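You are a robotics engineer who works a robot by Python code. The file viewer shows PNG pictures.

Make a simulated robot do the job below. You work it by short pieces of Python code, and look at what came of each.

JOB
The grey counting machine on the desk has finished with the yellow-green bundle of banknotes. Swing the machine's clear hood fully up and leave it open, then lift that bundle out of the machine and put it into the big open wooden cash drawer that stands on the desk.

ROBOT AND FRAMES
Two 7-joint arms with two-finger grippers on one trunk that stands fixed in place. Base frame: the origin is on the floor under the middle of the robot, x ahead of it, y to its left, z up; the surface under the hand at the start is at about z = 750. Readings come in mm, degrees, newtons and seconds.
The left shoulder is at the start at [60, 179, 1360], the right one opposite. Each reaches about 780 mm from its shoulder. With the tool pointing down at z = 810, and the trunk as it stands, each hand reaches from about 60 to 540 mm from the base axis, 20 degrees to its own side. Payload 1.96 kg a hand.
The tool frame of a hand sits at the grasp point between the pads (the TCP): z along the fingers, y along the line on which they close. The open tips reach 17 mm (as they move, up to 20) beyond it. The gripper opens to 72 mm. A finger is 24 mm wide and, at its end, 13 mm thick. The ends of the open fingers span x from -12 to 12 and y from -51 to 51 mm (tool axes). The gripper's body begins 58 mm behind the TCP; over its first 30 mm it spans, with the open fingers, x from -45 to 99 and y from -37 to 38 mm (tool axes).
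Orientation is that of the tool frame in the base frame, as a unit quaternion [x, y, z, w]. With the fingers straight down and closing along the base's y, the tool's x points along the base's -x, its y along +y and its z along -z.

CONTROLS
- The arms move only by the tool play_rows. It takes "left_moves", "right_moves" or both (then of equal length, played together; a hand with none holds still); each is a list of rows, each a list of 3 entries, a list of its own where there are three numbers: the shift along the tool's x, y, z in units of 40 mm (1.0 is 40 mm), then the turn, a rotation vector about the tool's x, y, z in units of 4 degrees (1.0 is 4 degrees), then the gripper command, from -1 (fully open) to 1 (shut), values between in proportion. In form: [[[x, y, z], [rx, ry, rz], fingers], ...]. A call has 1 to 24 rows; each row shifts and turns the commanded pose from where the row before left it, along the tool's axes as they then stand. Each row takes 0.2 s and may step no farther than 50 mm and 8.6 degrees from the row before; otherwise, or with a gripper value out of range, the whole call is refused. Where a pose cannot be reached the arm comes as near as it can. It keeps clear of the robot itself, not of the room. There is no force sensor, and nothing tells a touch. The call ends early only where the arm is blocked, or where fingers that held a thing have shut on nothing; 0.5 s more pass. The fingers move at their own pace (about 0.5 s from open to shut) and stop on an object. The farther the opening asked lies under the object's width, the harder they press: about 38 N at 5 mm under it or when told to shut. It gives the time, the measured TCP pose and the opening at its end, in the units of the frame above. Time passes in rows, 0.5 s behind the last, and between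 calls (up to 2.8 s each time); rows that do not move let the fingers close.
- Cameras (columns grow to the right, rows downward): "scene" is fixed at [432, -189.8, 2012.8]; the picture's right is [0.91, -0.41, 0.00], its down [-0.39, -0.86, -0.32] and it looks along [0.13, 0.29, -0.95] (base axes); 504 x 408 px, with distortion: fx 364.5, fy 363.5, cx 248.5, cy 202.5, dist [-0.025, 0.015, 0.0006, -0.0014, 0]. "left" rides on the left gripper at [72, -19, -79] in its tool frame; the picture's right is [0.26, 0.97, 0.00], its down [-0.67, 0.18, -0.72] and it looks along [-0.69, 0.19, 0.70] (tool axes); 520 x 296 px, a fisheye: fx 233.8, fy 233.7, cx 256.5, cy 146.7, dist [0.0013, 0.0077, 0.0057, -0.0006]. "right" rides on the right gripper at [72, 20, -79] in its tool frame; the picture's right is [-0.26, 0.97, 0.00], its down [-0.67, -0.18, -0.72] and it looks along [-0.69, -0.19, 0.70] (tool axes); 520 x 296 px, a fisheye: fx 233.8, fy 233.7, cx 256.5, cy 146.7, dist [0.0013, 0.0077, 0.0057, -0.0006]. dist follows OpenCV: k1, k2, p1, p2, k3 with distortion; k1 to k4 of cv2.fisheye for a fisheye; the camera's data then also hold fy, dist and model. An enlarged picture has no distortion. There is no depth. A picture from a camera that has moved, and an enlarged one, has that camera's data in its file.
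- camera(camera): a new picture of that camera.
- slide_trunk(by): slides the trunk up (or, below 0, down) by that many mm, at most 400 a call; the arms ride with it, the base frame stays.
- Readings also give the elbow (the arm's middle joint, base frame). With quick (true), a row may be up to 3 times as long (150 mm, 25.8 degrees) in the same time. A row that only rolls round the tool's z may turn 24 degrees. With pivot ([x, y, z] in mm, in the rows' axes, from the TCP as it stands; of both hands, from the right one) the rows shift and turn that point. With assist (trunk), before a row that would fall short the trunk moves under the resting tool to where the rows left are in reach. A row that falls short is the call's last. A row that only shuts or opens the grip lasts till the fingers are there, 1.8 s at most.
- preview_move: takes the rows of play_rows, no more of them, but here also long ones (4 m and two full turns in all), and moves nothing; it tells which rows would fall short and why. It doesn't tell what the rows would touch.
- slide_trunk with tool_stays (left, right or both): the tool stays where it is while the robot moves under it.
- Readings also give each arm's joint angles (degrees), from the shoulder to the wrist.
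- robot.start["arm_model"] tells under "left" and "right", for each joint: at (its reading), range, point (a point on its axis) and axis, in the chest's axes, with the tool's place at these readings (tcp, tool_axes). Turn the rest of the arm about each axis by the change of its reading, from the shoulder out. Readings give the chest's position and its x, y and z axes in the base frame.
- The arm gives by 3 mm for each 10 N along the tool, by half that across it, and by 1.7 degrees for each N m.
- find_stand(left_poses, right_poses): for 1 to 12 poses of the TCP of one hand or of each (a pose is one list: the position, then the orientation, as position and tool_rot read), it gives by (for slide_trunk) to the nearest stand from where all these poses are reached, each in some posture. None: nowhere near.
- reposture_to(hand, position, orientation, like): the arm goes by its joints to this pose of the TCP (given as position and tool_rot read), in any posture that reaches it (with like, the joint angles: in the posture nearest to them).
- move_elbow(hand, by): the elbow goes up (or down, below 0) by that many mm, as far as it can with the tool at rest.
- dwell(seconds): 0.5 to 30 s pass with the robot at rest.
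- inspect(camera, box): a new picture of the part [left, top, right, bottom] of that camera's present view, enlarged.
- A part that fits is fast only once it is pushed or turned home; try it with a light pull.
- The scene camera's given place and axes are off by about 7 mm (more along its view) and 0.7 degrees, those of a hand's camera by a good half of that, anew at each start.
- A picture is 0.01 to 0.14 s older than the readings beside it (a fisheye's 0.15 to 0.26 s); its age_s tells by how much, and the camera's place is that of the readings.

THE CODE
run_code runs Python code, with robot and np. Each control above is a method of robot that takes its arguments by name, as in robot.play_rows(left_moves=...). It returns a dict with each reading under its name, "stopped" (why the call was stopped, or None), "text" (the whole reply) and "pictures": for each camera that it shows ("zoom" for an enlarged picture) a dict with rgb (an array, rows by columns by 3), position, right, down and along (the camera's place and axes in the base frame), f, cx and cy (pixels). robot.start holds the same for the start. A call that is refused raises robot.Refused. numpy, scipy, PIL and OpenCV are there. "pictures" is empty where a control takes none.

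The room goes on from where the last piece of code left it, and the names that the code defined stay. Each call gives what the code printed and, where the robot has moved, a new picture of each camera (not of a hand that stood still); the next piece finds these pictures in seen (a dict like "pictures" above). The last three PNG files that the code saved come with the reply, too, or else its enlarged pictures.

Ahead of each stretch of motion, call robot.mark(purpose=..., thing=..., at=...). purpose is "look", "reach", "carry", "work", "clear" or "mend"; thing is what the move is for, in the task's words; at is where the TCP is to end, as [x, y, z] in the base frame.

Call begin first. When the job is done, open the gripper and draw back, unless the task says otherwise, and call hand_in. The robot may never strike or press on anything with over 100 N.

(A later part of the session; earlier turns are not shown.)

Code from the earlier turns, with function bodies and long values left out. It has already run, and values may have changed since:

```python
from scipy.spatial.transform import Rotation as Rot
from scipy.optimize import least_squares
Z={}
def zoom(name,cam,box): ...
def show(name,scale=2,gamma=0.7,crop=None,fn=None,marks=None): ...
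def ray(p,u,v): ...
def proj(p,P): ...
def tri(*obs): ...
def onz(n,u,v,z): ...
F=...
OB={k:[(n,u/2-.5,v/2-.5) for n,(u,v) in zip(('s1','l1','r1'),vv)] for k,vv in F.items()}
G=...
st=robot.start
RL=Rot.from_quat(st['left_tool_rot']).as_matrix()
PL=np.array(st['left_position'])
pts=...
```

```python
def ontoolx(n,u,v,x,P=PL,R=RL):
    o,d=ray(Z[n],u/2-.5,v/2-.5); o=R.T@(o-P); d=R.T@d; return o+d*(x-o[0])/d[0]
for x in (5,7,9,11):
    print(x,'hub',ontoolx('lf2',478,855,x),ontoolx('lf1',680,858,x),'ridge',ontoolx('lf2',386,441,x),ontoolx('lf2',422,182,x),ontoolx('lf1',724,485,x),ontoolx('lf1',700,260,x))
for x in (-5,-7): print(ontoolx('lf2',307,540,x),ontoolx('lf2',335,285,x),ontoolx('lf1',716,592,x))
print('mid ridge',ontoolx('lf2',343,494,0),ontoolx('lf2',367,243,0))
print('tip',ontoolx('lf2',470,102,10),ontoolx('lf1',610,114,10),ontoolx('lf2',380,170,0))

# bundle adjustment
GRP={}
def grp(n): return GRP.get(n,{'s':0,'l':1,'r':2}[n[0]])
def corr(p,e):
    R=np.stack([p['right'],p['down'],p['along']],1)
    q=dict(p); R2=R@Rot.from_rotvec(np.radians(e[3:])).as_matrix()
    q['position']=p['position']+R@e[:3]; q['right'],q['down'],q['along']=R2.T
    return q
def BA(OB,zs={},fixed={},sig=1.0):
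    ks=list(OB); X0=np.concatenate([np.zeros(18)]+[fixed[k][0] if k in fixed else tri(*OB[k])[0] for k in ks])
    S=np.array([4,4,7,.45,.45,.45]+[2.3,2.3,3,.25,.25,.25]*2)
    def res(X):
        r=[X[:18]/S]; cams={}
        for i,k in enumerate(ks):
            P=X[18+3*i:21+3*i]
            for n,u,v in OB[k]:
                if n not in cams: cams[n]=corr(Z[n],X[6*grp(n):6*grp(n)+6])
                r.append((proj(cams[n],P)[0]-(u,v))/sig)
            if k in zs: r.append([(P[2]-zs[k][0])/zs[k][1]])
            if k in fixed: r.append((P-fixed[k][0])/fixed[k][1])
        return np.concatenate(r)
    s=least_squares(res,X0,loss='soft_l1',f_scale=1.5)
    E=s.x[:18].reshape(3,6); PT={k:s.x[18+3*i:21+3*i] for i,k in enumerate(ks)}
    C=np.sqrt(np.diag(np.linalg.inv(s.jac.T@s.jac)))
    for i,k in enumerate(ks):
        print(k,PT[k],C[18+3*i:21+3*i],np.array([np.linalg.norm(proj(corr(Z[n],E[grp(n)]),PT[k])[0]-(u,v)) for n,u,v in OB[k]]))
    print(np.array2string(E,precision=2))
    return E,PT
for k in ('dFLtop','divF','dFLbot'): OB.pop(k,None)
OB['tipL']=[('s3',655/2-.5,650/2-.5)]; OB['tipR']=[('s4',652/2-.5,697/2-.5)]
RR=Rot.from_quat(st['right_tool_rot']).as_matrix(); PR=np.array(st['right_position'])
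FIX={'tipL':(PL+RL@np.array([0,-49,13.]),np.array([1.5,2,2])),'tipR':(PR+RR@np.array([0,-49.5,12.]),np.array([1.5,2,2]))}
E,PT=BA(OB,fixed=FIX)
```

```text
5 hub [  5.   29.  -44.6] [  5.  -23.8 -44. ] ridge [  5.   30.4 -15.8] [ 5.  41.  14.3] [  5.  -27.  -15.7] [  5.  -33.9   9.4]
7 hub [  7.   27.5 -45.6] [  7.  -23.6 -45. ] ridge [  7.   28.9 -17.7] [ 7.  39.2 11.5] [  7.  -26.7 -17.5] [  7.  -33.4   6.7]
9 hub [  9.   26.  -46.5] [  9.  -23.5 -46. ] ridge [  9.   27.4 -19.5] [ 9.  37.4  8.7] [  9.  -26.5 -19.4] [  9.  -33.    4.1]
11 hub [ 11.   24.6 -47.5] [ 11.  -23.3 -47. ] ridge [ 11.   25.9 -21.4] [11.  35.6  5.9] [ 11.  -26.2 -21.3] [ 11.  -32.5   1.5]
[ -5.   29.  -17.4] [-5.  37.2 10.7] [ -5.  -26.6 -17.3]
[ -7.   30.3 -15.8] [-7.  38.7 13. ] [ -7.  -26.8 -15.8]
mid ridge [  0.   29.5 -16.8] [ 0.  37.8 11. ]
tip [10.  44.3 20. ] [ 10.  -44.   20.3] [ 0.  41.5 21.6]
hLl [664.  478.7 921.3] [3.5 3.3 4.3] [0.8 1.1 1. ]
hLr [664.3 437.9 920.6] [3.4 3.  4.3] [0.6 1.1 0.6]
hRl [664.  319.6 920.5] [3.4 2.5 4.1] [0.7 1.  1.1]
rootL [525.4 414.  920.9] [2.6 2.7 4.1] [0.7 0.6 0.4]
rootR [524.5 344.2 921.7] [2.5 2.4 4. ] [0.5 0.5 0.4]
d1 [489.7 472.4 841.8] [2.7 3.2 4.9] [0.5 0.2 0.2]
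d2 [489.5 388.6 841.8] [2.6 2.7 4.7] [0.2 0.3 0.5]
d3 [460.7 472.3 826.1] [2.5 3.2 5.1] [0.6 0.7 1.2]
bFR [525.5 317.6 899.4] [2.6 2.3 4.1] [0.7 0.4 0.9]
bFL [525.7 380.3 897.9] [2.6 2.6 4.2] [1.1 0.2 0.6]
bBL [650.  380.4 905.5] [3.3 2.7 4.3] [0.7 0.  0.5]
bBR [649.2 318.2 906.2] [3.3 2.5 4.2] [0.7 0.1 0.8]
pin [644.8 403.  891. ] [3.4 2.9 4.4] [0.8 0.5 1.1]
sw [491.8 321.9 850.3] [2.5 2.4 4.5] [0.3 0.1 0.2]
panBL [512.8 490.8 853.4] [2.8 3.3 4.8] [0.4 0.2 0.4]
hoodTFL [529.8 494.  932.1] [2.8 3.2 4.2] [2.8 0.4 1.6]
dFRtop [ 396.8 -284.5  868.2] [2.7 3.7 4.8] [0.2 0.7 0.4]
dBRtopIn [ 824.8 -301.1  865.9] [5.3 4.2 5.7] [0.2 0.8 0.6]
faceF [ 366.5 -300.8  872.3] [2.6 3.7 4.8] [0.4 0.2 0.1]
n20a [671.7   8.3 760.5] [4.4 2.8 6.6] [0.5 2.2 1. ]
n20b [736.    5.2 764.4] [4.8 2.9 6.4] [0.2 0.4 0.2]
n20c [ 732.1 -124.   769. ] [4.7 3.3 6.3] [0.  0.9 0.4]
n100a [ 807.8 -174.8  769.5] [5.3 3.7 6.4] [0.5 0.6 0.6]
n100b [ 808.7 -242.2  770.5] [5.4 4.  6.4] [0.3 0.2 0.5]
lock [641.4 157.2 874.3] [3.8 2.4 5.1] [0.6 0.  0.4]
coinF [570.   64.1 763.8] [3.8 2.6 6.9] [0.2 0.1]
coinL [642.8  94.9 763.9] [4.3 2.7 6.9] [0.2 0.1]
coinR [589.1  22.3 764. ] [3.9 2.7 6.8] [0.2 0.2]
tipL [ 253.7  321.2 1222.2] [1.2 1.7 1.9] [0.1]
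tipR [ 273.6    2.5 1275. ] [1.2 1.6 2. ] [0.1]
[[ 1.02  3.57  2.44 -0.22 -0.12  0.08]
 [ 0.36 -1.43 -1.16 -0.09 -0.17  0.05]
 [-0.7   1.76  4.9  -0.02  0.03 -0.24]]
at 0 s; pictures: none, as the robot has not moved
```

```python
def Ry(a): return Rot.from_euler('y',a,degrees=True).as_matrix()
def Rz(a): return Rot.from_euler('z',a,degrees=True).as_matrix()
RD=np.array([[-1,0,0],[0,1,0],[0,0,-1.]])
def Rh(th,yaw=0): return Rz(yaw)@Ry(-(90-th))@Rz(90)@RD   # handle: th deg below horizontal, tool x = -Y
def Rb(tilt,yaw=0): return Rz(yaw)@Ry(-tilt)@RD
def g(w): return float(np.clip(1-2*w/72.,-1,1))
def rows(P0,R0,poses):
    out=[]
    for P,R,gg in poses:
        out.append([(R0.T@(np.array(P)-P0)/40).tolist(),(np.degrees(Rot.from_matrix(R0.T@R).as_rotvec())/4).tolist(),gg]); P0,R0=np.array(P,float),R
    return out
def pq(P,R): return list(map(float,P))+Rot.from_matrix(R).as_quat().tolist()
H=np.array([664,379,921.]); BAR=np.array([500,379,921.])
def hp(a,th,d=8):
    R=Rh(th); return H+Ry(a)@(BAR-H)-R[:,2]*d,R
print(Rh(25))
key=[hp(0,25,70),hp(0,25),hp(30,35),hp(60,45),hp(90,52),hp(110,50),hp(110,50,70),(np.array([545,349,1020.]),Rb(20)),(np.array([583,349,905.]),Rb(20)),(np.array([550,349,990.]),Rb(20)),(np.array([520,150,980.]),Rb(20,-45)),(np.array([505,-10,930.]),Rb(20,-90)),(np.array([505,-10,780.]),Rb(20,-90))]
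print(robot.find_stand(left_poses=[pq(*k) for k in key[1:]])['text'])
for dz in (100,150,200):
    r=robot.preview_move(left_moves=rows(PL,RL,[(P+[0,0,dz],R,-1) for P,R in key])); print(dz,r['text'])
```

```text
[[-0.  -0.4  0.9]
 [-1.   0.   0. ]
 [-0.  -0.9 -0.4]]
by: None
100 every row is in reach
150 every row is in reach
200 every row is in reach
at 0 s; pictures: scene
```

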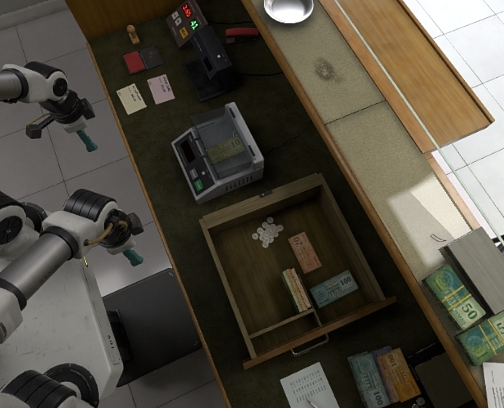

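```python
for i,k in enumerate(key): print(i,k[0],robot.find_stand(left_poses=[pq(*k)])['text'])
for a,th in [(100,55),(100,50),(100,45),(110,45),(110,40),(120,40),(120,35)]: print(a,th,robot.find_stand(left_poses=[pq(*hp(a,th))])['text'])
AM=st['arm_model']['left']; LIM=np.array(AM['range'])
def fk(q,cz):
    R=np.eye(3);t=np.zeros(3);pts=[]
    for i in range(7):
        p=np.array(AM['point'][i]);a=np.array(AM['axis'][i]);Ri=Rot.from_rotvec(a*np.radians(q[i]-AM['at'][i])).as_matrix()
        pts.append(R@p+t+[0,1.2,cz]); t=t+R@(p-Ri@p); R=R@Ri
    return R@AM['tcp']+t+[0,1.2,cz],R@np.array(AM['tool_axes']).T,pts
def ik(P,R,q0,cz):
    def f(q):
        p,r,_=fk(q,cz); return np.concatenate([p-P,200*Rot.from_matrix(r@R.T).as_rotvec(),0.02*(q-q0)])
    s=least_squares(f,np.clip(q0,LIM[:,0]+.1,LIM[:,1]-.1),bounds=(LIM[:,0],LIM[:,1])); return s.x,np.linalg.norm(s.fun[:6])
for dz in (150,):
    q=np.array(AM['at'])
    for P,R in key:
        q,e=ik(P,R,q,1360-dz); pts=fk(q,1360-dz)[2]; print(P,q,round(e,1),pts[3],pts[5])
```

```text
0 [436.6 379.  950.6] by: 0.0
1 [492.7 379.  924.4] by: -100.0
2 [ 515.4  379.  1007.6] by: 0.0
3 [ 576.3  379.  1068.7] by: 0.0
4 [ 659.1  379.  1091.3] by: -100.0
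5 [ 714.9  379.  1081.2] by: None
6 [ 675.1  379.  1128.7] by: -100.0
7 [ 545.  349. 1020.] by: -100.0
8 [583. 349. 905.] by: -300.0
9 [550. 349. 990.] by: -100.0
10 [520. 150. 980.] by: 0.0
11 [505. -10. 930.] by: -200.0
12 [505. -10. 780.] by: -300.0
100 55 by: -100.0
100 50 by: -100.0
100 45 by: -100.0
110 45 by: None
110 40 by: -100.0
120 40 by: None
120 35 by: None
[436.6 379.  950.6] [ 59.2  55.6  13.8 123.2 131.8  55.  -96.7] 0.0 [ 189.9  381.8 1335.7] [ 266.2  379.1 1030.1]
[492.7 379.  924.4] [ 53.6  63.6  15.9 110.6 136.1  50.2 -96.2] 0.0 [ 218.8  379.3 1301.3] [ 322.4  379.  1003.8]
[ 515.4  379.  1007.6] [ 53.9  44.7  22.2 114.6 134.8  27.8 -84.4] 0.0 [ 194.9  342.4 1380.3] [ 361.4  379.  1115.4]
[ 576.3  379.  1068.7] [ 27.7  37.6   0.2  98.7  83.6  19.2 -13.5] 0.1 [ 229.1  267.3 1403.7] [ 443.4  378.9 1201.6]
[ 659.1  379.  1091.3] [  8.1  53.3 -24.9  67.   57.1  36.4  32.9] 0.0 [ 289.8  225.9 1347. ] [ 543.3  378.9 1239.5]
[ 714.9  379.  1081.2] [ 10.6  69.2 -27.8  40.3  54.6  41.9  45.7] 0.0 [ 314.9  242.8 1277.9] [ 594.1  378.9 1225.3]
[ 675.1  379.  1128.7] [  7.8  53.2 -26.8  61.1  55.3  39.9  37.7] 0.0 [ 289.6  225.5 1347.7] [ 554.3  378.9 1272.8]
[ 545.  349. 1020.] [ 16.3  42.   -7.4  92.3  25.1  29.4 -41.2] 0.0 [ 255.6  240.6 1388.5] [ 480.7  349.  1196.7]
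[583. 349. 905.] [ 17.2  64.7  -4.8  74.4  26.7  24.1 -41.4] 0.0 [ 305.6  257.5 1294.9] [ 518.7  349.  1081.7]
[550. 349. 990.] [ 17.3  46.8  -5.9  90.2  25.8  26.6 -42.2] 0.0 [ 268.3  247.3 1370.7] [ 485.7  349.  1166.7]
[520. 150. 980.] [ 12.5  42.1  12.2 102.8  17.6  23.5 -64.7] 0.0 [ 261.9  215.9 1388.2] [ 474.5  195.4 1156.7]
[505. -10. 930.] [ -1.1  58.2  19.6  86.1   5.6  33.4 -83.4] 0.0 [ 305.4  162.1 1325.3] [ 505.    54.3 1106.7]
[505. -10. 780.] [ -3.7  85.3  18.2  65.7   3.9  27.6 -88.5] 0.0 [ 329.7  150.3 1200.1] [505.   54.3 956.7]
at 0 s; pictures: scene
```

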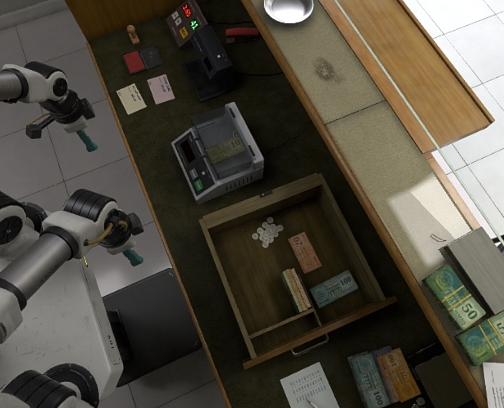

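```python
robot.mark(purpose='reach',thing="handle of the machine's clear hood",at=[493,379,925])
cur=robot.slide_trunk(by=-170); print(cur['text'])
for k in ('left','right'): Z[k+'1']=robot.camera(camera=k)['pictures'][k]
def zoomat(name,cam,full,pts,m=6):
    uv=proj(Z[full],pts); lo=uv.min(0)-m; hi=uv.max(0)+m
    h,w=Z[full]['rgb'].shape[:2]
    return zoom(name,cam,[int(max(0,lo[0])),int(max(0,lo[1])),int(min(w,hi[0])),int(min(h,hi[1]))])
MP=[PT[k] for k in ('hLl','hRl','d3','sw','hoodTFL','bFR')]
zoomat('l6','left','left1',MP,2); zoomat('r6','right','right1',MP,0)
show('l6');show('r6')
```

```text
t: 2.7
left_position: [253.9, 369.3, 1063.9]
left_tool_rot: [-0.001, 1.0, 0.0, 0.0]
left_grip_width: 72.1
left_joint angles: [37.9, -0.2, -6.5, 137.6, 0.0, 42.7, -44.5]
left_elbow: [86.9, 199.2, 1462.5]
right_position: [274.2, 51.3, 1115.4]
right_tool_rot: [0.0, 1.0, -0.001, 0.0]
right_grip_width: 72.1
right_joint angles: [-37.6, 0.8, 9.5, 124.8, -0.2, 54.5, 47.2]
right_elbow: [83.7, -150.5, 1460.6]
trunk travel left (down, up): [-735.0, 255.0]
chest position: [0.8, 1.2, 1190.6]
chest axes: [[1.0, 0.0, -0.0006], [0.0, 1.0, -0.001], [0.0006, 0.001, 1.0]]
l6 4.79 times; it has an f, cx and cy of its own
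r6 2.80 times; it has an f, cx and cy of its own
at 3 s; pictures: scene, right, left, v_l6.png, v_r6.png
```

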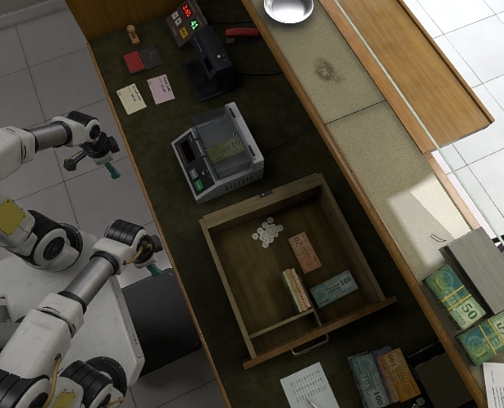

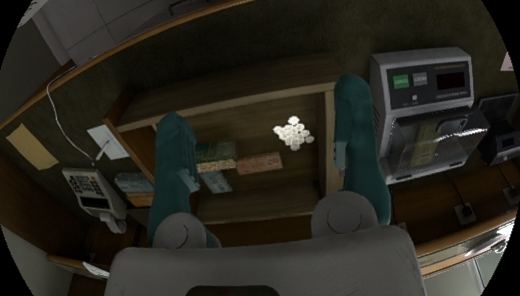

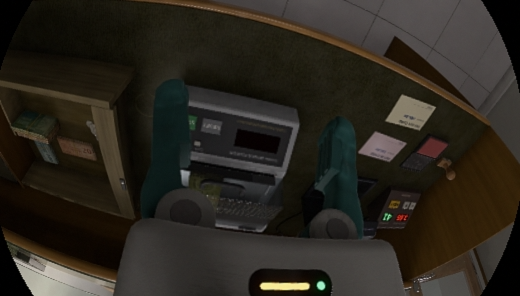

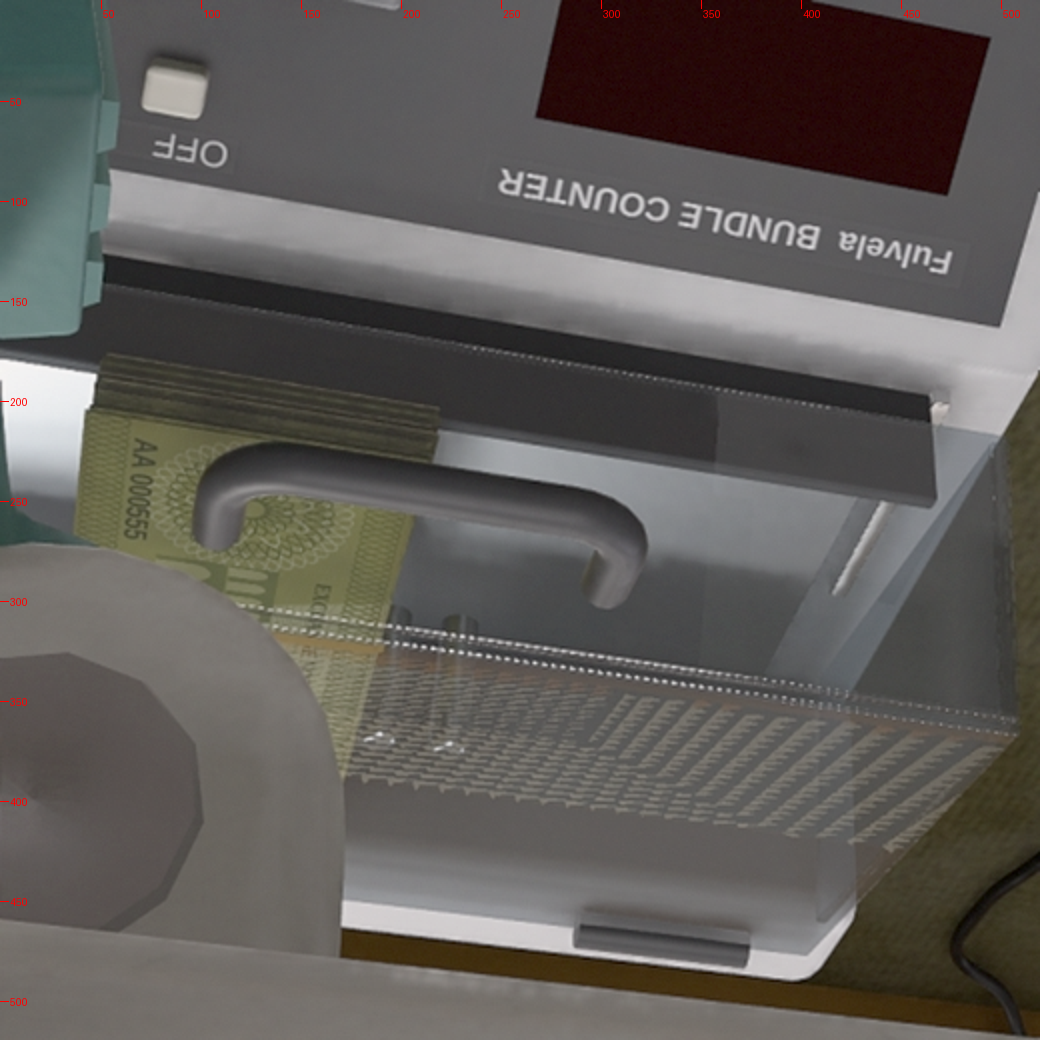

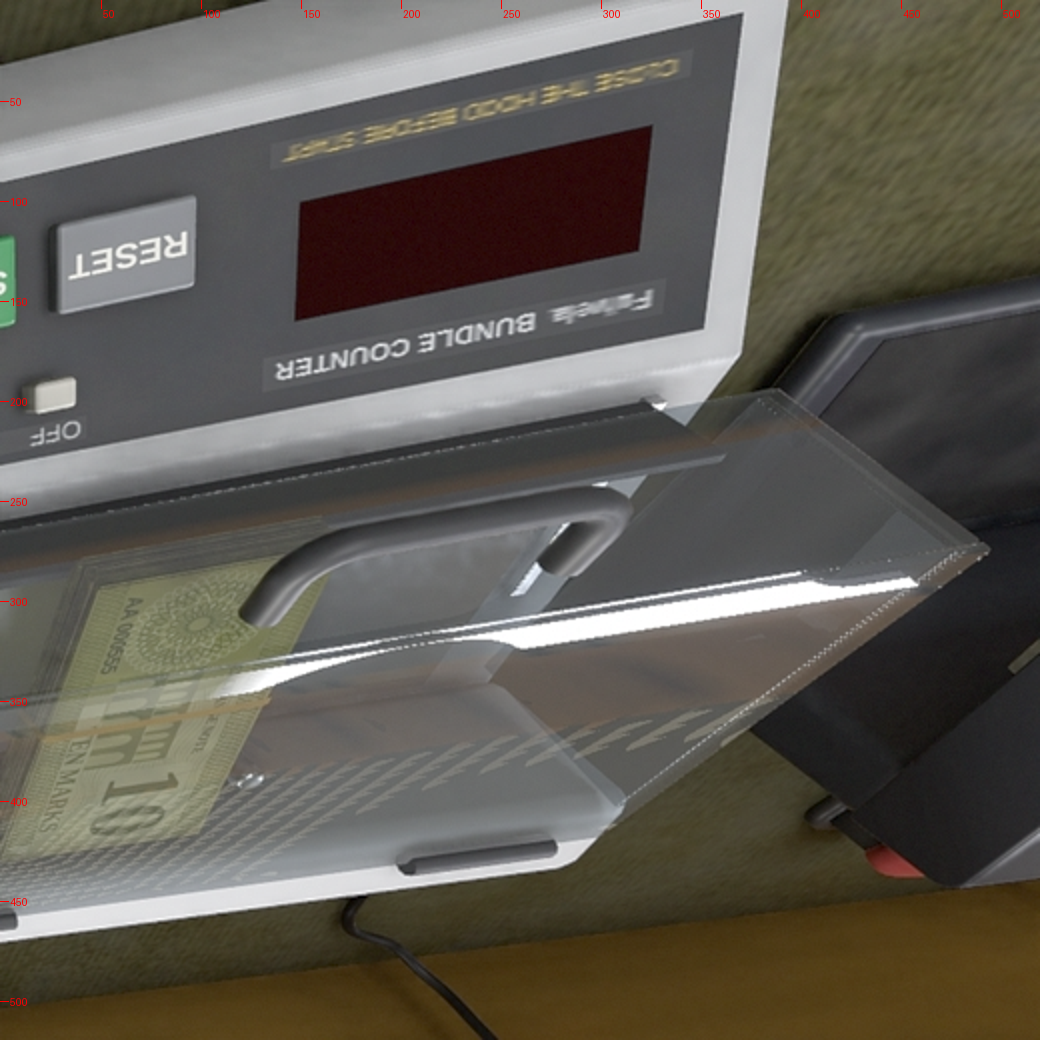

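```python
def add(n,D,s=2):
    for k,(u,v) in D.items():
        OB.setdefault(k,[]); OB[k]=[o for o in OB[k] if o[0]!=n]+[(n,u/s-.5,v/s-.5)]
add('l6',{'hLl':(748,957),'hLr':(575,936),'rootL':(604,588),'rootR':(215,530),'d1':(948,195),'d2':(535,117),'d3':(991,37),'bFR':(87,409),'bFL':(434,461),'sw':(174,93),'panBL':(1000,327),'hoodTFL':(1017,735),'pin':(447,748),'bFRbot':(103,353),'lipTL':(936,500),'lipBL':(931,394),'hoodBFL':(1003,432)})
OB['bFL'].pop()
add('r6',{'hLl':(555,848),'hLr':(405,866),'rootL':(556,567),'rootR':(257,618),'d1':(639,251),'d2':(294,321),'d3':(653,125),'bFR':(97,587),'bBL':(200,835),'sw':(55,396),'panBL':(703,329),'hoodTFL':(990,549),'pin':(250,781),'bFRbot':(78,561),'lipTL':(725,456),'lipBL':(641,400),'hoodBFL':(778,389)})
OB['hoodTFL']=OB['hoodTFL'][1:]
add('l1',{'bFRbot':(223,277),'lipTL':(900,437),'lipBL':(895,366),'hoodBFL':(963,382)})
add('r1',{'bFRbot':(303,431),'lipTL':(884,320),'lipBL':(829,280),'hoodBFL':(925,258)})
E,PT=BA(OB,fixed=FIX)
def C(n): return corr(Z[n],E[grp(n)])
def ony(n,u,v,y):
    o,d=ray(C(n),u/2-.5,v/2-.5);return o+d*(y-o[1])/d[1]
# bar: line along y; intersect rays in xz
def trixz(obs):
    A=np.zeros((2,2));B=np.zeros(2);rs=[]
    for n,u,v in obs:
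        o,d=ray(C(n),u/2-.5,v/2-.5); o2=o[[0,2]];d2=d[[0,2]]/np.linalg.norm(d[[0,2]]);M=np.eye(2)-np.outer(d2,d2);A+=M;B+=M@o2;rs.append((o2,M))
    P=np.linalg.solve(A,B);return P,np.array([np.linalg.norm(M@(P-o)) for o,M in rs])
BO=[('s1',222,483),('l1',490,341),('r1',620,358),('l6',430,488),('r6',470,523)]
print(trixz(BO))
print('dia',np.linalg.norm(C('l6')['position']-[497,379,921])*27/Z['l6']['f'])
```

```text
hLl [667.3 481.  911.5] [2.1 2.5 2. ] [1.5 0.8 0.7 1.  0.9]
hLr [668.2 439.9 910.9] [2.  2.5 2. ] [0.6 1.3 0.9 1.4 1.3]
hRl [668.  320.1 911.6] [2.  2.4 2.2] [0.5 0.7 0.8]
rootL [527.8 415.8 911.2] [1.8 2.2 1.9] [0.9 1.3 0.7 0.1 0.2]
rootR [527.  345.  912.5] [1.7 2.1 1.9] [0.7 1.6 0.5 0.5 0.2]
d1 [491.6 474.6 830.1] [1.9 2.2 2. ] [0.4 0.3 0.2 0.1 0.3]
d2 [491.5 389.4 830.9] [1.8 2.2 2. ] [0.4 0.1 0.5 0.2 0.4]
d3 [462.1 474.5 813.9] [1.9 2.2 2. ] [0.7 0.4 1.3 0.4 0.2]
bFR [528.2 317.9 890.1] [1.8 2.1 2. ] [1.1 1.  1.2 0.5 0.8]
bFL [528.1 381.4 888.4] [1.8 2.2 2.1] [1.2 0.5 0.2]
bBL [653.6 381.7 896.1] [2.  2.5 2.1] [1.  0.2 0.2 0.8]
bBR [653.  318.6 897.1] [2.  2.4 2.2] [0.7 0.3 1.1]
pin [648.4 404.2 880.6] [2.  2.5 2. ] [0.7 0.3 1.4 1.3 0.3]
sw [493.6 321.6 840.8] [1.8 2.1 2. ] [0.6 0.1 0.5 0.2 0.3]
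panBL [515.  493.2 841.8] [1.9 2.3 2. ] [0.2 0.3 0.4 0.3 0.2]
hoodTFL [528.7 495.1 927.7] [1.9 2.3 2. ] [1.9 8.8 1.4 0.4]
dFRtop [ 397.1 -290.7  867.7] [2.6 2.6 3.1] [0.1 0.6 0.5]
dBRtopIn [ 829.9 -308.   861.8] [3.7 3.4 3.5] [0.1 0.8 0.5]
faceF [ 366.5 -307.   872.3] [2.6 2.6 3.1] [0.2 0.1 0.3]
n20a [675.1   3.7 753.1] [3.2 2.7 4.7] [0.6 2.4 1. ]
n20b [740.2   0.7 756.6] [3.4 2.9 4.3] [0.3 0.5 0.1]
n20c [ 736.  -129.9  762.8] [3.4 3.  4.1] [0.  0.7 0.4]
n100a [ 812.7 -181.2  763.3] [3.7 3.2 4.2] [0.5 0.7 0.6]
n100b [ 813.5 -249.2  765. ] [3.8 3.4 4.1] [0.3 0.2 0.4]
lock [644.8 155.1 866.7] [2.8 2.6 3.5] [0.6 0.1 0.5]
coinF [572.3  60.  756.1] [3.1 2.5 5.3] [0.4 0.3]
coinL [646.   91.2 755.5] [3.4 2.7 5.2] [0.3 0.3]
coinR [591.6  17.8 756.8] [3.2 2.5 5.2] [0.4 0.3]
tipL [ 253.8  320.6 1221.7] [1.2 1.6 1.8] [0.1]
tipR [ 273.3    1.  1274.8] [1.2 1.4 1.9] [0.2]
bFRbot [527.3 318.2 877.9] [1.8 2.1 2. ] [0.3 0.8 0.1 0.4]
lipTL [534.3 484.  874.4] [2.  2.3 2. ] [0.9 0.5 0.1 0.6]
lipBL [533.4 483.8 847.6] [2.  2.3 2. ] [0.1 1.  0.7 1.6]
hoodBFL [520.7 495.1 865.5] [2.1 2.5 2.2] [3.3 1.1 2.3 2. ]
[[ 1.06 -0.08 -3.69 -0.54  0.04  0.06]
 [ 4.24 -0.62 -0.01  0.46 -0.4  -0.29]
 [-1.24  1.64  4.9   0.02 -0.2  -0.64]]
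(array([500.3, 915.1]), array([0.1, 0.9, 0.6, 0.2, 0.5]))
dia 9.311161883718496
at 3 s; pictures: none, as the robot has not moved
```

```python
from scipy.spatial.transform import Slerp
from scipy.interpolate import PchipInterpolator
def pose(r): return np.array(r['left_position'],float),Rot.from_quat(r['left_tool_rot']).as_matrix()
def path(keys,vmm=40,vdeg=7.5,ease=True):
    # keys: (P,R,g); smooth, flowing rows
    Ps=np.array([k[0] for k in keys],float);Rs=Rot.from_matrix([k[1] for k in keys]);gs=[k[2] for k in keys]
    seg=[max(np.linalg.norm(Ps[i+1]-Ps[i])/vmm,np.degrees((Rs[i].inv()*Rs[i+1]).magnitude())/vdeg,1e-3) for i in range(len(keys)-1)]
    s=np.concatenate([[0],np.cumsum(seg)]); n=int(np.ceil(s[-1]+(1 if ease else 0)))
    w=np.ones(n)
    if ease and n>2: w[0]=w[-1]=.5
    t=np.minimum(np.cumsum(w)/w.sum()*s[-1],s[-1])
    fP=PchipInterpolator(s,Ps);fR=Slerp(s,Rs)
    return [(fP(x),fR(x).as_matrix(),float(np.interp(x,s,gs))) for x in t]
def go(poses,start=None,check=True):
    global cur,CMD
    P0,R0=start if start is not None else pose(cur)
    rr=rows(P0,R0,poses)
    if check:
        t=robot.preview_move(left_moves=rr)['text']
        if 'every row is in reach' not in t: print('NOT PLAYED',t); return
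    cur=robot.play_rows(left_moves=rr); CMD=poses[-1][:2]
    P,R=pose(cur); print(cur['text']); print('rows',len(rr),'err',P-CMD[0],np.array2string(np.degrees(Rot.from_matrix(R@CMD[1].T).as_rotvec()),precision=2))
H=np.array([667,380,913.]); BAR=np.array([500,380,917.])
P0,R0=pose(cur)
pp=path([(P0,R0,-1),(*hp(0,28,55),g(28))])
print(len(pp)); go(pp)
Z['left2']=robot.camera(camera='left')['pictures']['left']
show('left2')
```

```text
16
t: 6.9
left_position: [451.5, 378.1, 943.3]
left_tool_rot: [-0.606, 0.607, -0.364, 0.363]
left_grip_width: 28.9
left_joint angles: [61.0, 51.7, 18.4, 123.7, 133.4, 47.1, -96.2]
left_elbow: [185.6, 378.0, 1330.4]
right_position: [274.6, 50.9, 1115.3]
right_tool_rot: [0.0, 1.0, -0.001, 0.0]
right_grip_width: 72.1
right_joint angles: [-37.6, 0.6, 9.4, 124.9, -0.1, 54.6, 47.1]
right_elbow: [86.6, -152.3, 1456.9]
left joints allow a turn about the tool's z of: [80.0, -340.0]
trunk travel left (down, up): [-735.0, 255.0]
chest position: [0.2, 1.0, 1189.6]
chest axes: [[1.0, 0.0, -0.001], [0.0, 1.0, -0.0013], [0.001, 0.0013, 1.0]]
rows 16 err [ 0.1 -1.9  0.5] [-0.03  0.13 -0.11]
at 7 s; pictures: scene, left, v_left2.png
```

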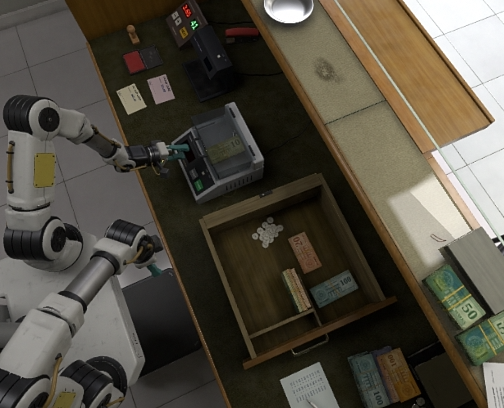

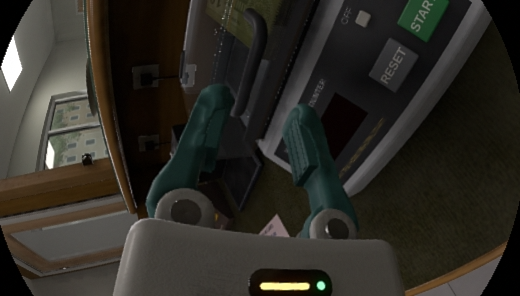

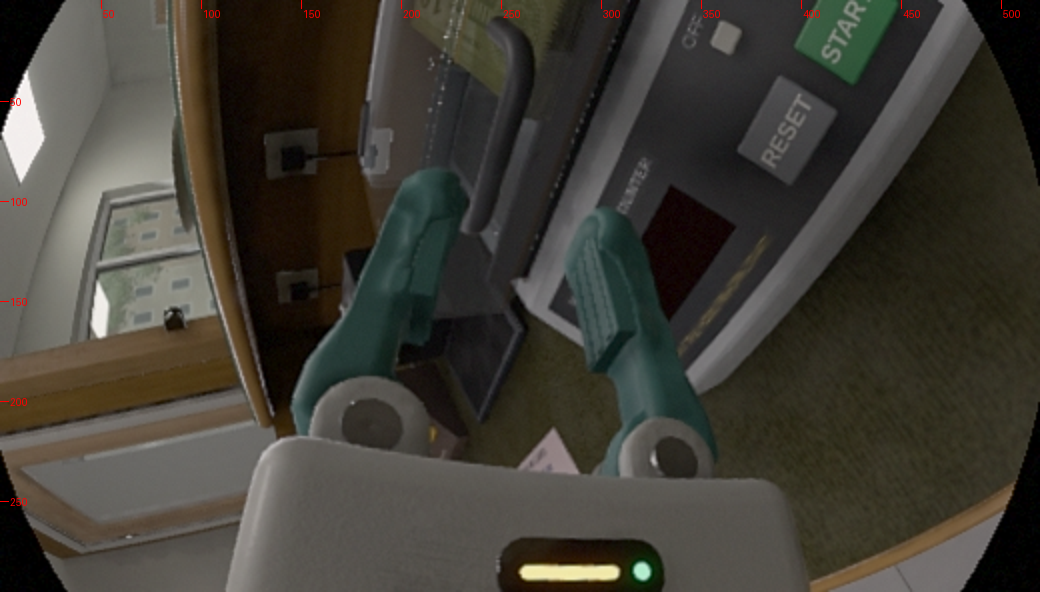

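```python
zoom('l7','left',[170,0,300,130]); zoom('l8','left',[280,0,440,160]); zoom('s6','scene',[150,115,220,185])
ks=['hLl','hLr','rootL','rootR','pin','bFL','lipTL','lipBL','d2','sw','hoodTFL']
pts=[PT[k] for k in ks]+[[500.3,y,915.1] for y in (360,380,400)]
for n in ('l7','l8','s6'): show(n,gamma=0.55,marks=proj(C(n),pts))
```

```text
l7 3.21 times; it has an f, cx and cy of its own
l8 2.04 times; it has an f, cx and cy of its own
s6 5.80 times; it has an f, cx and cy of its own
at 7 s; pictures: v_l7.png, v_l8.png, v_s6.png
```

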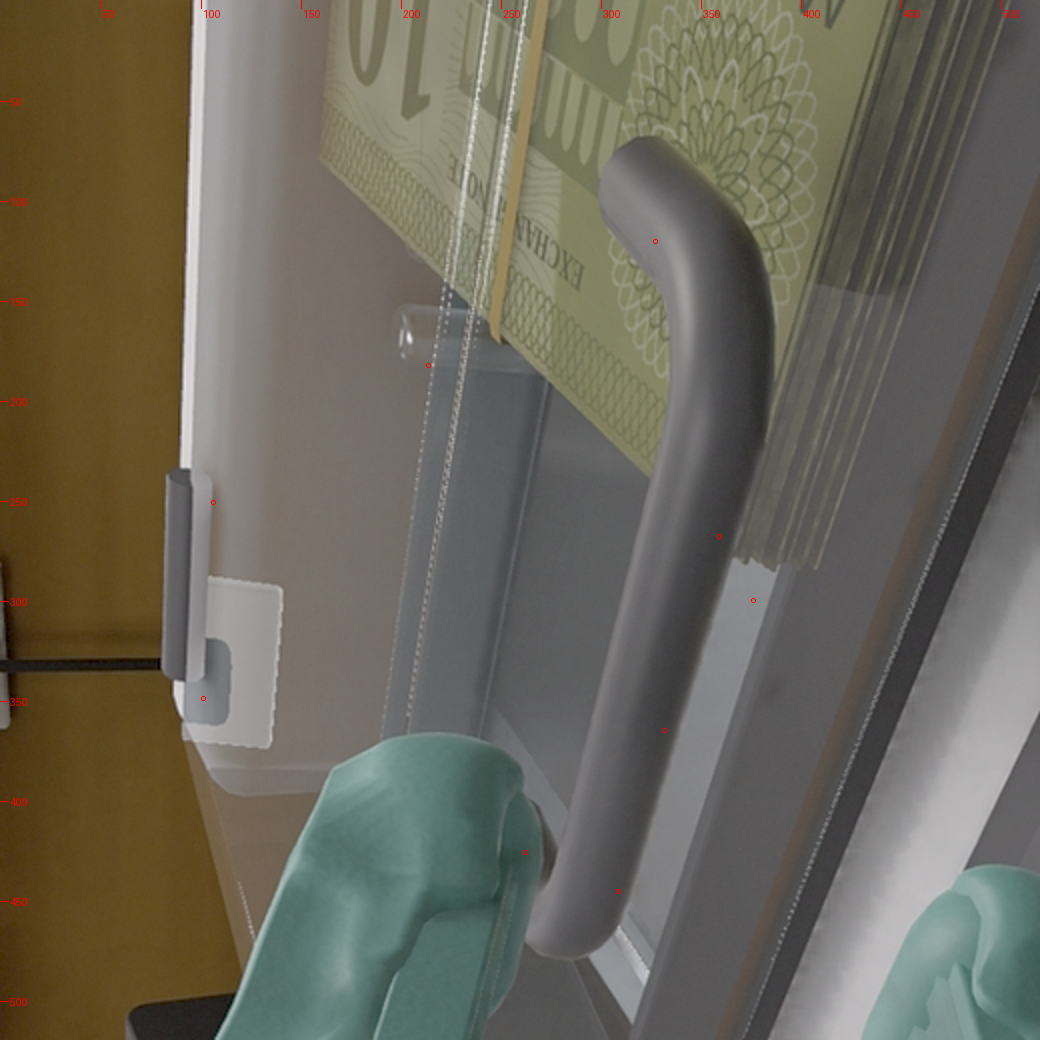

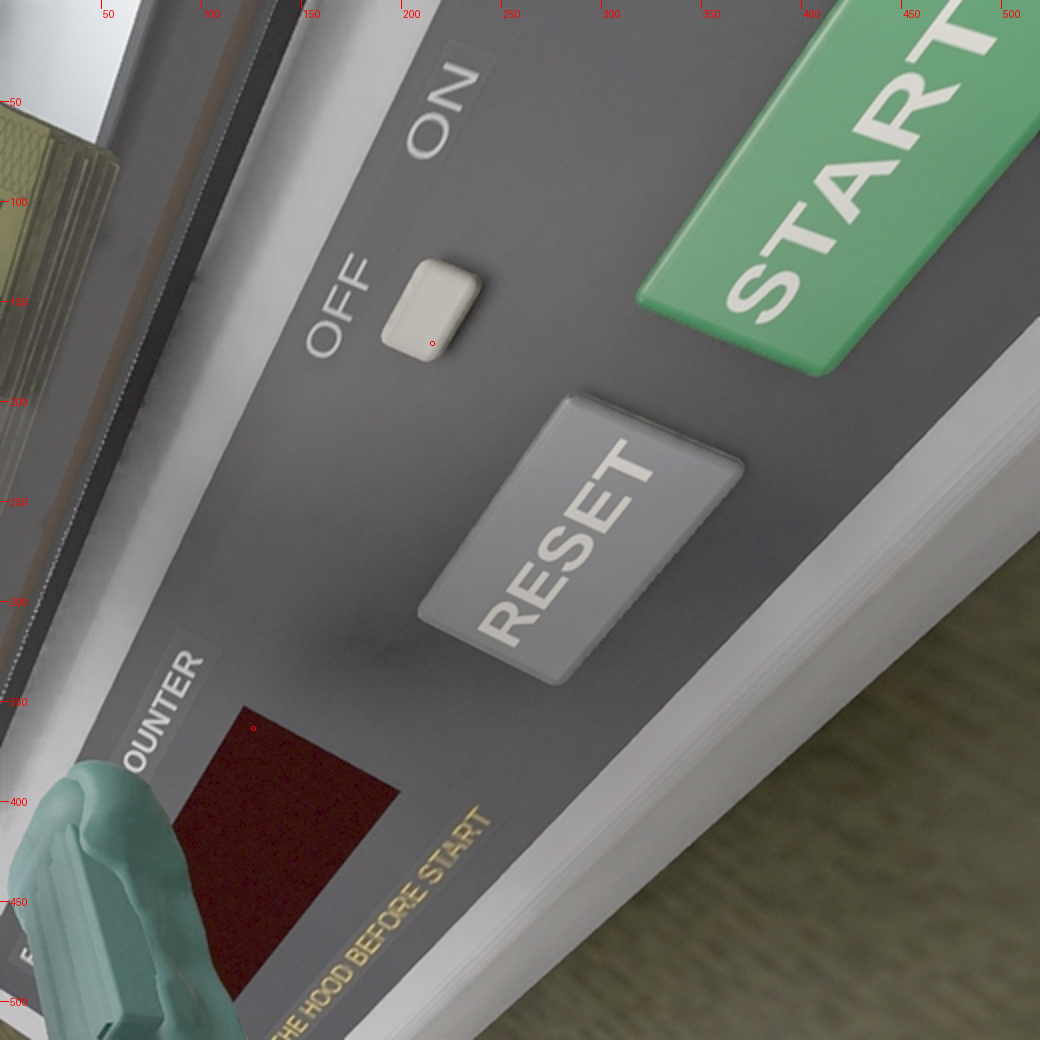

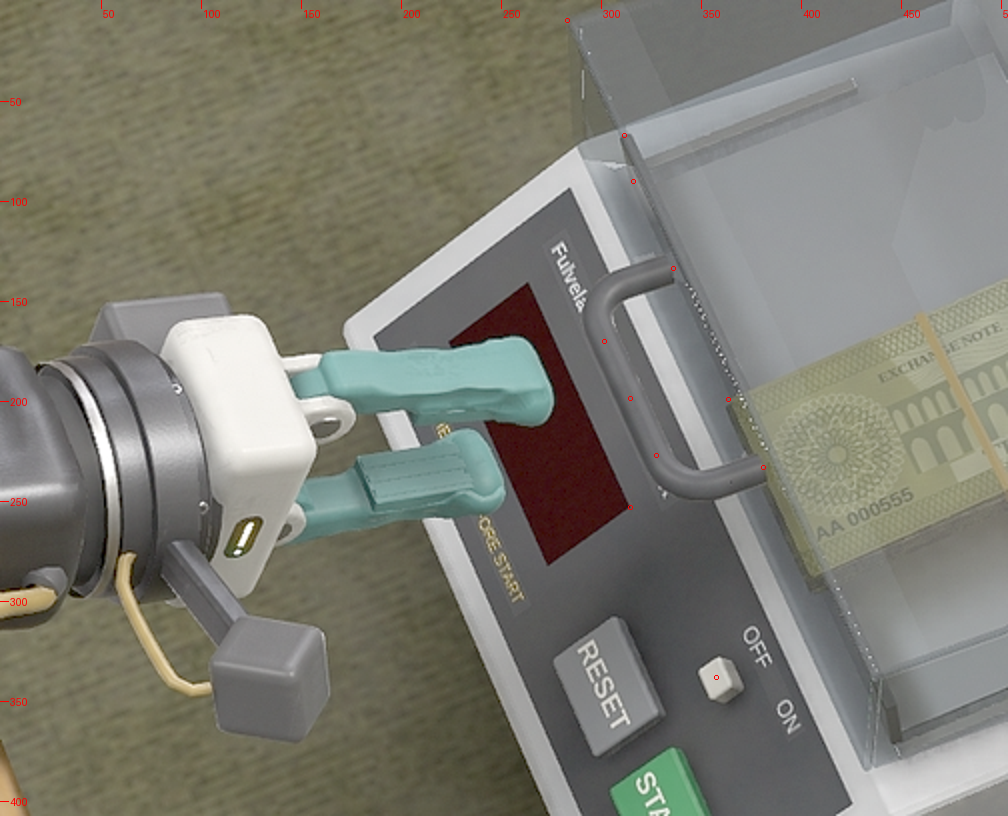

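```python
add('l7',{'hLl':(177,672),'hLr':(182,476),'rootR':(638,181),'pin':(405,333),'bBL':(321,159),'bFL':(746,560)})
add('l8',{'d2':(244,706),'sw':(428,310),'bFR':(53,130),'bFRbot':(119,165),'d4':(401,791)})
add('s1',{'d4':(155,632)}); add('r1',{'d4':(501,91)}); add('r6',{'d4':(300,202)})
OB['hoodTFL']=[o for o in OB['hoodTFL'] if o[0]!='r1']
def vkey(n): return (grp(n),)+tuple(np.round(Z[n]['position']/5).astype(int))
from scipy.sparse import lil_matrix
HUB=[('lf2',478/2-.5,855/2-.5,1),('lf1',680/2-.5,858/2-.5,-1)]
def BA2(OB,fixed={},sig=1.0,quiet=()):
    global E,PT,EV
    ks=[k for k in OB if len(OB[k])>1 or k in fixed]; vs=sorted({vkey(n) for k in ks for n,_,_ in OB[k] if grp(n)>0}); nv=len(vs); o=21+6*nv
    X0=np.concatenate([np.zeros(18),[11,24,-47],np.zeros(6*nv)]+[fixed[k][0] if k in fixed else tri(*OB[k])[0] for k in ks])
    S=np.array([4,4,7,.45,.45,.45]+[2.3,2.3,3,.25,.25,.25]*2); SV=np.tile([.6,.6,.6,.12,.12,.12],nv)
    def cam(n,X):
        e=X[6*grp(n):6*grp(n)+6].copy()
        if grp(n)>0: j=vs.index(vkey(n)); e+=X[21+6*j:27+6*j]
        return corr(Z[n],e)
    def res(X):
        r=[X[:18]/S,X[21:o]/SV,[(X[18]-11)/2]]; cams={}
        for n,u,v,sg in HUB: r.append((proj(corr(Z[n],X[6:12]),PL+RL@(X[18:21]*[1,sg,1]))[0]-(u,v))/5)
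        for i,k in enumerate(ks):
            P=X[o+3*i:o+3+3*i]
            for n,u,v in OB[k]:
                if n not in cams: cams[n]=cam(n,X)
                sg=np.hypot(sig*.7,0.4*Z[n]['f']/np.linalg.norm(P-Z[n]['position']))
                r.append((proj(cams[n],P)[0]-(u,v))/sg)
            if k in fixed: r.append((P-fixed[k][0])/fixed[k][1])
        return np.concatenate(r)
    s=least_squares(res,X0,loss='soft_l1',f_scale=2)
    E=s.x[:18].reshape(3,6); PT={k:s.x[o+3*i:o+3+3*i] for i,k in enumerate(ks)}; EV={v:s.x[21+6*j:27+6*j] for j,v in enumerate(vs)}
    Cv=np.sqrt(np.diag(np.linalg.inv(s.jac.T@s.jac)))
    for i,k in enumerate(ks):
        print(k,PT[k],Cv[o+3*i:o+3+3*i],np.array([np.linalg.norm(proj(cam(n,s.x),PT[k])[0]-(u,v)) for n,u,v in OB[k]]))
    print(np.array2string(E,precision=2),s.x[18:21]); print(np.array2string(s.x[21:o].reshape(-1,6),precision=2))
def C(n): return corr(Z[n],E[grp(n)]+EV.get(vkey(n),0))
BA2(OB,FIX)
BO2=BO+[('l7',668,600),('l7',632,740)]
print(trixz(BO2))
P2,R2=pose(cur)
def toolx(n,u,v,x,P,R):
    o,d=ray(C(n),u/2-.5,v/2-.5); o=R.T@(o-P); d=R.T@d; return o+d*(x-o[0])/d[0]
print('pad',toolx('l8',68,828,5,P2,R2),toolx('l8',108,1025,5,P2,R2),'tip',toolx('l8',100,760,10,P2,R2),toolx('l7',440,733,10,P2,R2),toolx('l7',525,780,10,P2,R2),toolx('l7',540,840,0,P2,R2),toolx('l7',332,768,8,P2,R2))
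```

```text
hLl [667.  478.9 918.7] [1.6 1.3 1.6] [1.3 1.1 0.7 0.7 0.7 0.8]
hLr [667.5 438.  918. ] [1.6 1.2 1.6] [0.6 0.7 1.3 1.5 1.3 2.3]
hRl [667.5 319.2 917.6] [1.7 1.2 1.8] [0.7 1.3 0.8]
rootL [528.  414.  917.6] [1.3 1.  1.5] [0.6 1.5 0.6 0.2 0.1]
rootR [527.2 343.7 918.4] [1.3 1.  1.5] [0.3 1.6 0.4 1.  0.2 1.6]
d1 [492.6 473.  837.5] [1.3 1.2 1.8] [0.7 0.5 0.2 0.3 0.4]
d2 [492.5 388.6 837.5] [1.3 1.1 1.8] [0.4 0.2 0.4 0.1 0.5 0.4]
d3 [463.5 473.  821.3] [1.3 1.2 1.8] [0.7 0.4 1.2 0.5 0.2]
bFR [528.5 317.1 895.8] [1.3 1.  1.6] [1.1 1.1 0.9 1.1 0.9 0.6]
bFL [528.7 380.2 893.8] [1.3 1.  1.6] [0.7 1.2 1.  2.1]
bBL [653.2 380.3 902.6] [1.6 1.1 1.6] [0.9 0.3 0.  0.8 0.3]
bBR [652.6 317.7 903. ] [1.7 1.2 1.8] [1.  0.1 0.8]
pin [648.2 403.  887.4] [1.6 1.2 1.6] [0.6 0.3 1.3 0.8 0.  0.2]
sw [494.4 321.2 846.9] [1.3 1.  1.7] [0.4 0.1 0.3 0.5 0.2 0.5]
panBL [515.9 491.4 849.2] [1.4 1.2 1.7] [0.5 0.3 0.2 0.4 0.3]
hoodTFL [528.9 492.6 934.6] [1.4 1.2 1.5] [1.6 1.1 0.3]
dFRtop [ 398.6 -288.2  866.5] [2.1 2.3 2.9] [0.3 0.6 0.3]
dBRtopIn [ 829.8 -305.6  862.8] [3.2 2.5 3.2] [0.  0.5 0.3]
faceF [ 368.1 -304.5  870.8] [2.1 2.4 2.9] [0.4 0.1 0.2]
n20a [675.6   5.8 756.6] [2.7 1.7 3.8] [0.5 2.5 1.1]
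n20b [740.3   2.6 760.5] [2.9 1.7 3.5] [0.3 0.6 0.1]
n20c [ 736.4 -127.4  765.4] [2.9 2.  3.5] [0.1 0.6 0.3]
n100a [ 812.8 -178.6  765.6] [3.2 2.2 3.7] [0.5 0.9 0.7]
n100b [ 813.7 -246.5  766.6] [3.3 2.4 3.6] [0.3 0.4 0.5]
lock [644.7 155.8 871.3] [2.2 1.4 2.7] [0.6 0.1 0.4]
coinF [573.2  61.9 760.2] [2.5 1.5 4.2] [0.2 0.1]
coinL [646.4  92.8 760.2] [2.7 1.6 4.1] [0.2 0.1]
coinR [592.4  19.8 760.5] [2.5 1.6 4.1] [0.2 0.2]
tipL [ 254.2  320.7 1221.7] [1.  1.4 1.7] [0.2]
tipR [ 273.7    1.1 1274.6] [1.1 1.3 1.9] [0.2]
bFRbot [527.9 318.  883.4] [1.4 1.  1.6] [0.7 0.7 1.  0.5 1.8]
lipTL [535.  482.1 881.6] [1.4 1.2 1.7] [1.  0.5 0.2 0.3]
lipBL [534.2 482.3 854.8] [1.5 1.2 1.8] [0.3 0.9 1.  1.3]
hoodBFL [521.6 493.3 872.8] [1.5 1.4 1.8] [3.4 1.  2.1 1.6]
d4 [463.1 388.5 821.6] [1.3 1.3 2.1] [0.1 0.1 0.2 0.2]
[[ 0.12  3.39 -1.91 -0.28  0.09  0.05]
 [-0.49  1.36 -0.44  0.1  -0.03  0.04]
 [-1.57  1.84  5.53 -0.11  0.01 -0.22]] [ 11.2  23.6 -48.9]
[[ 0.07  0.4  -0.03 -0.05  0.06 -0.04]
 [ 0.   -0.49 -0.08  0.05 -0.11  0.03]
 [-0.05  0.16  0.1   0.02  0.04  0.04]
 [-0.11  0.06  0.34  0.01 -0.04 -0.09]
 [ 0.01  0.05 -0.17 -0.04  0.04  0.04]]
(array([500.8, 921.1]), array([0. , 0.9, 0.6, 0.3, 0.4, 0.2, 0. ]))
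pad [ 5.  20.1 11.4] [  5.   20.3 -19.5] tip [10.  23.5 20. ] [ 10.  -21.3  19.6] [ 10.  -14.7  16. ] [  0.  -12.2  23.7] [  8.  -28.2  15. ]
at 7 s; pictures: none, as the robot has not moved
```

```python
H=np.array([667.3,379,918.2]); BAR=np.array([500.8,379,921.1]); D=7
P0,R0=pose(cur)
pp=path([(P0,R0,g(28)),(*hp(0,28,D),g(28))],vmm=16)
pp+=[(*hp(0,28,D),g(5))]
go(pp)
zoom('l9','left',[190,40,330,180]); zoom('s7','scene',[160,115,230,185])
for n in ('l9','s7'): show(n,gamma=0.55,marks=proj(C(n),[BAR+[0,y,0] for y in (-20,0,20)]+[PT['rootR'],PT['rootL']]))
```

```text
t: 9.2
left_position: [495.0, 379.6, 924.5]
left_tool_rot: [0.607, -0.605, 0.366, -0.363]
left_grip_width: 8.3
left_joint angles: [59.3, 59.1, 22.4, 114.0, 136.6, 42.3, -98.7]
left_elbow: [198.3, 384.7, 1300.9]
right_position: [274.7, 51.1, 1115.2]
right_tool_rot: [0.0, 1.0, -0.001, 0.0]
right_grip_width: 72.1
right_joint angles: [-37.5, 0.6, 9.4, 125.0, -0.1, 54.4, 47.0]
right_elbow: [85.0, -149.5, 1461.3]
left joints allow a turn about the tool's z of: [90.0, -330.0]
trunk travel left (down, up): [-735.0, 255.0]
chest position: [1.9, 1.3, 1189.3]
chest axes: [[1.0, 0.0001, -0.0011], [-0.0001, 1.0, -0.0018], [0.0011, 0.0018, 1.0]]
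rows 5 err [0.4 0.6 0.1] [-0.29 -0.05  0.01]
l9 3.34 times; it has an f, cx and cy of its own
s7 5.80 times; it has an f, cx and cy of its own
at 9 s; pictures: scene, left, v_l9.png, v_s7.png
```

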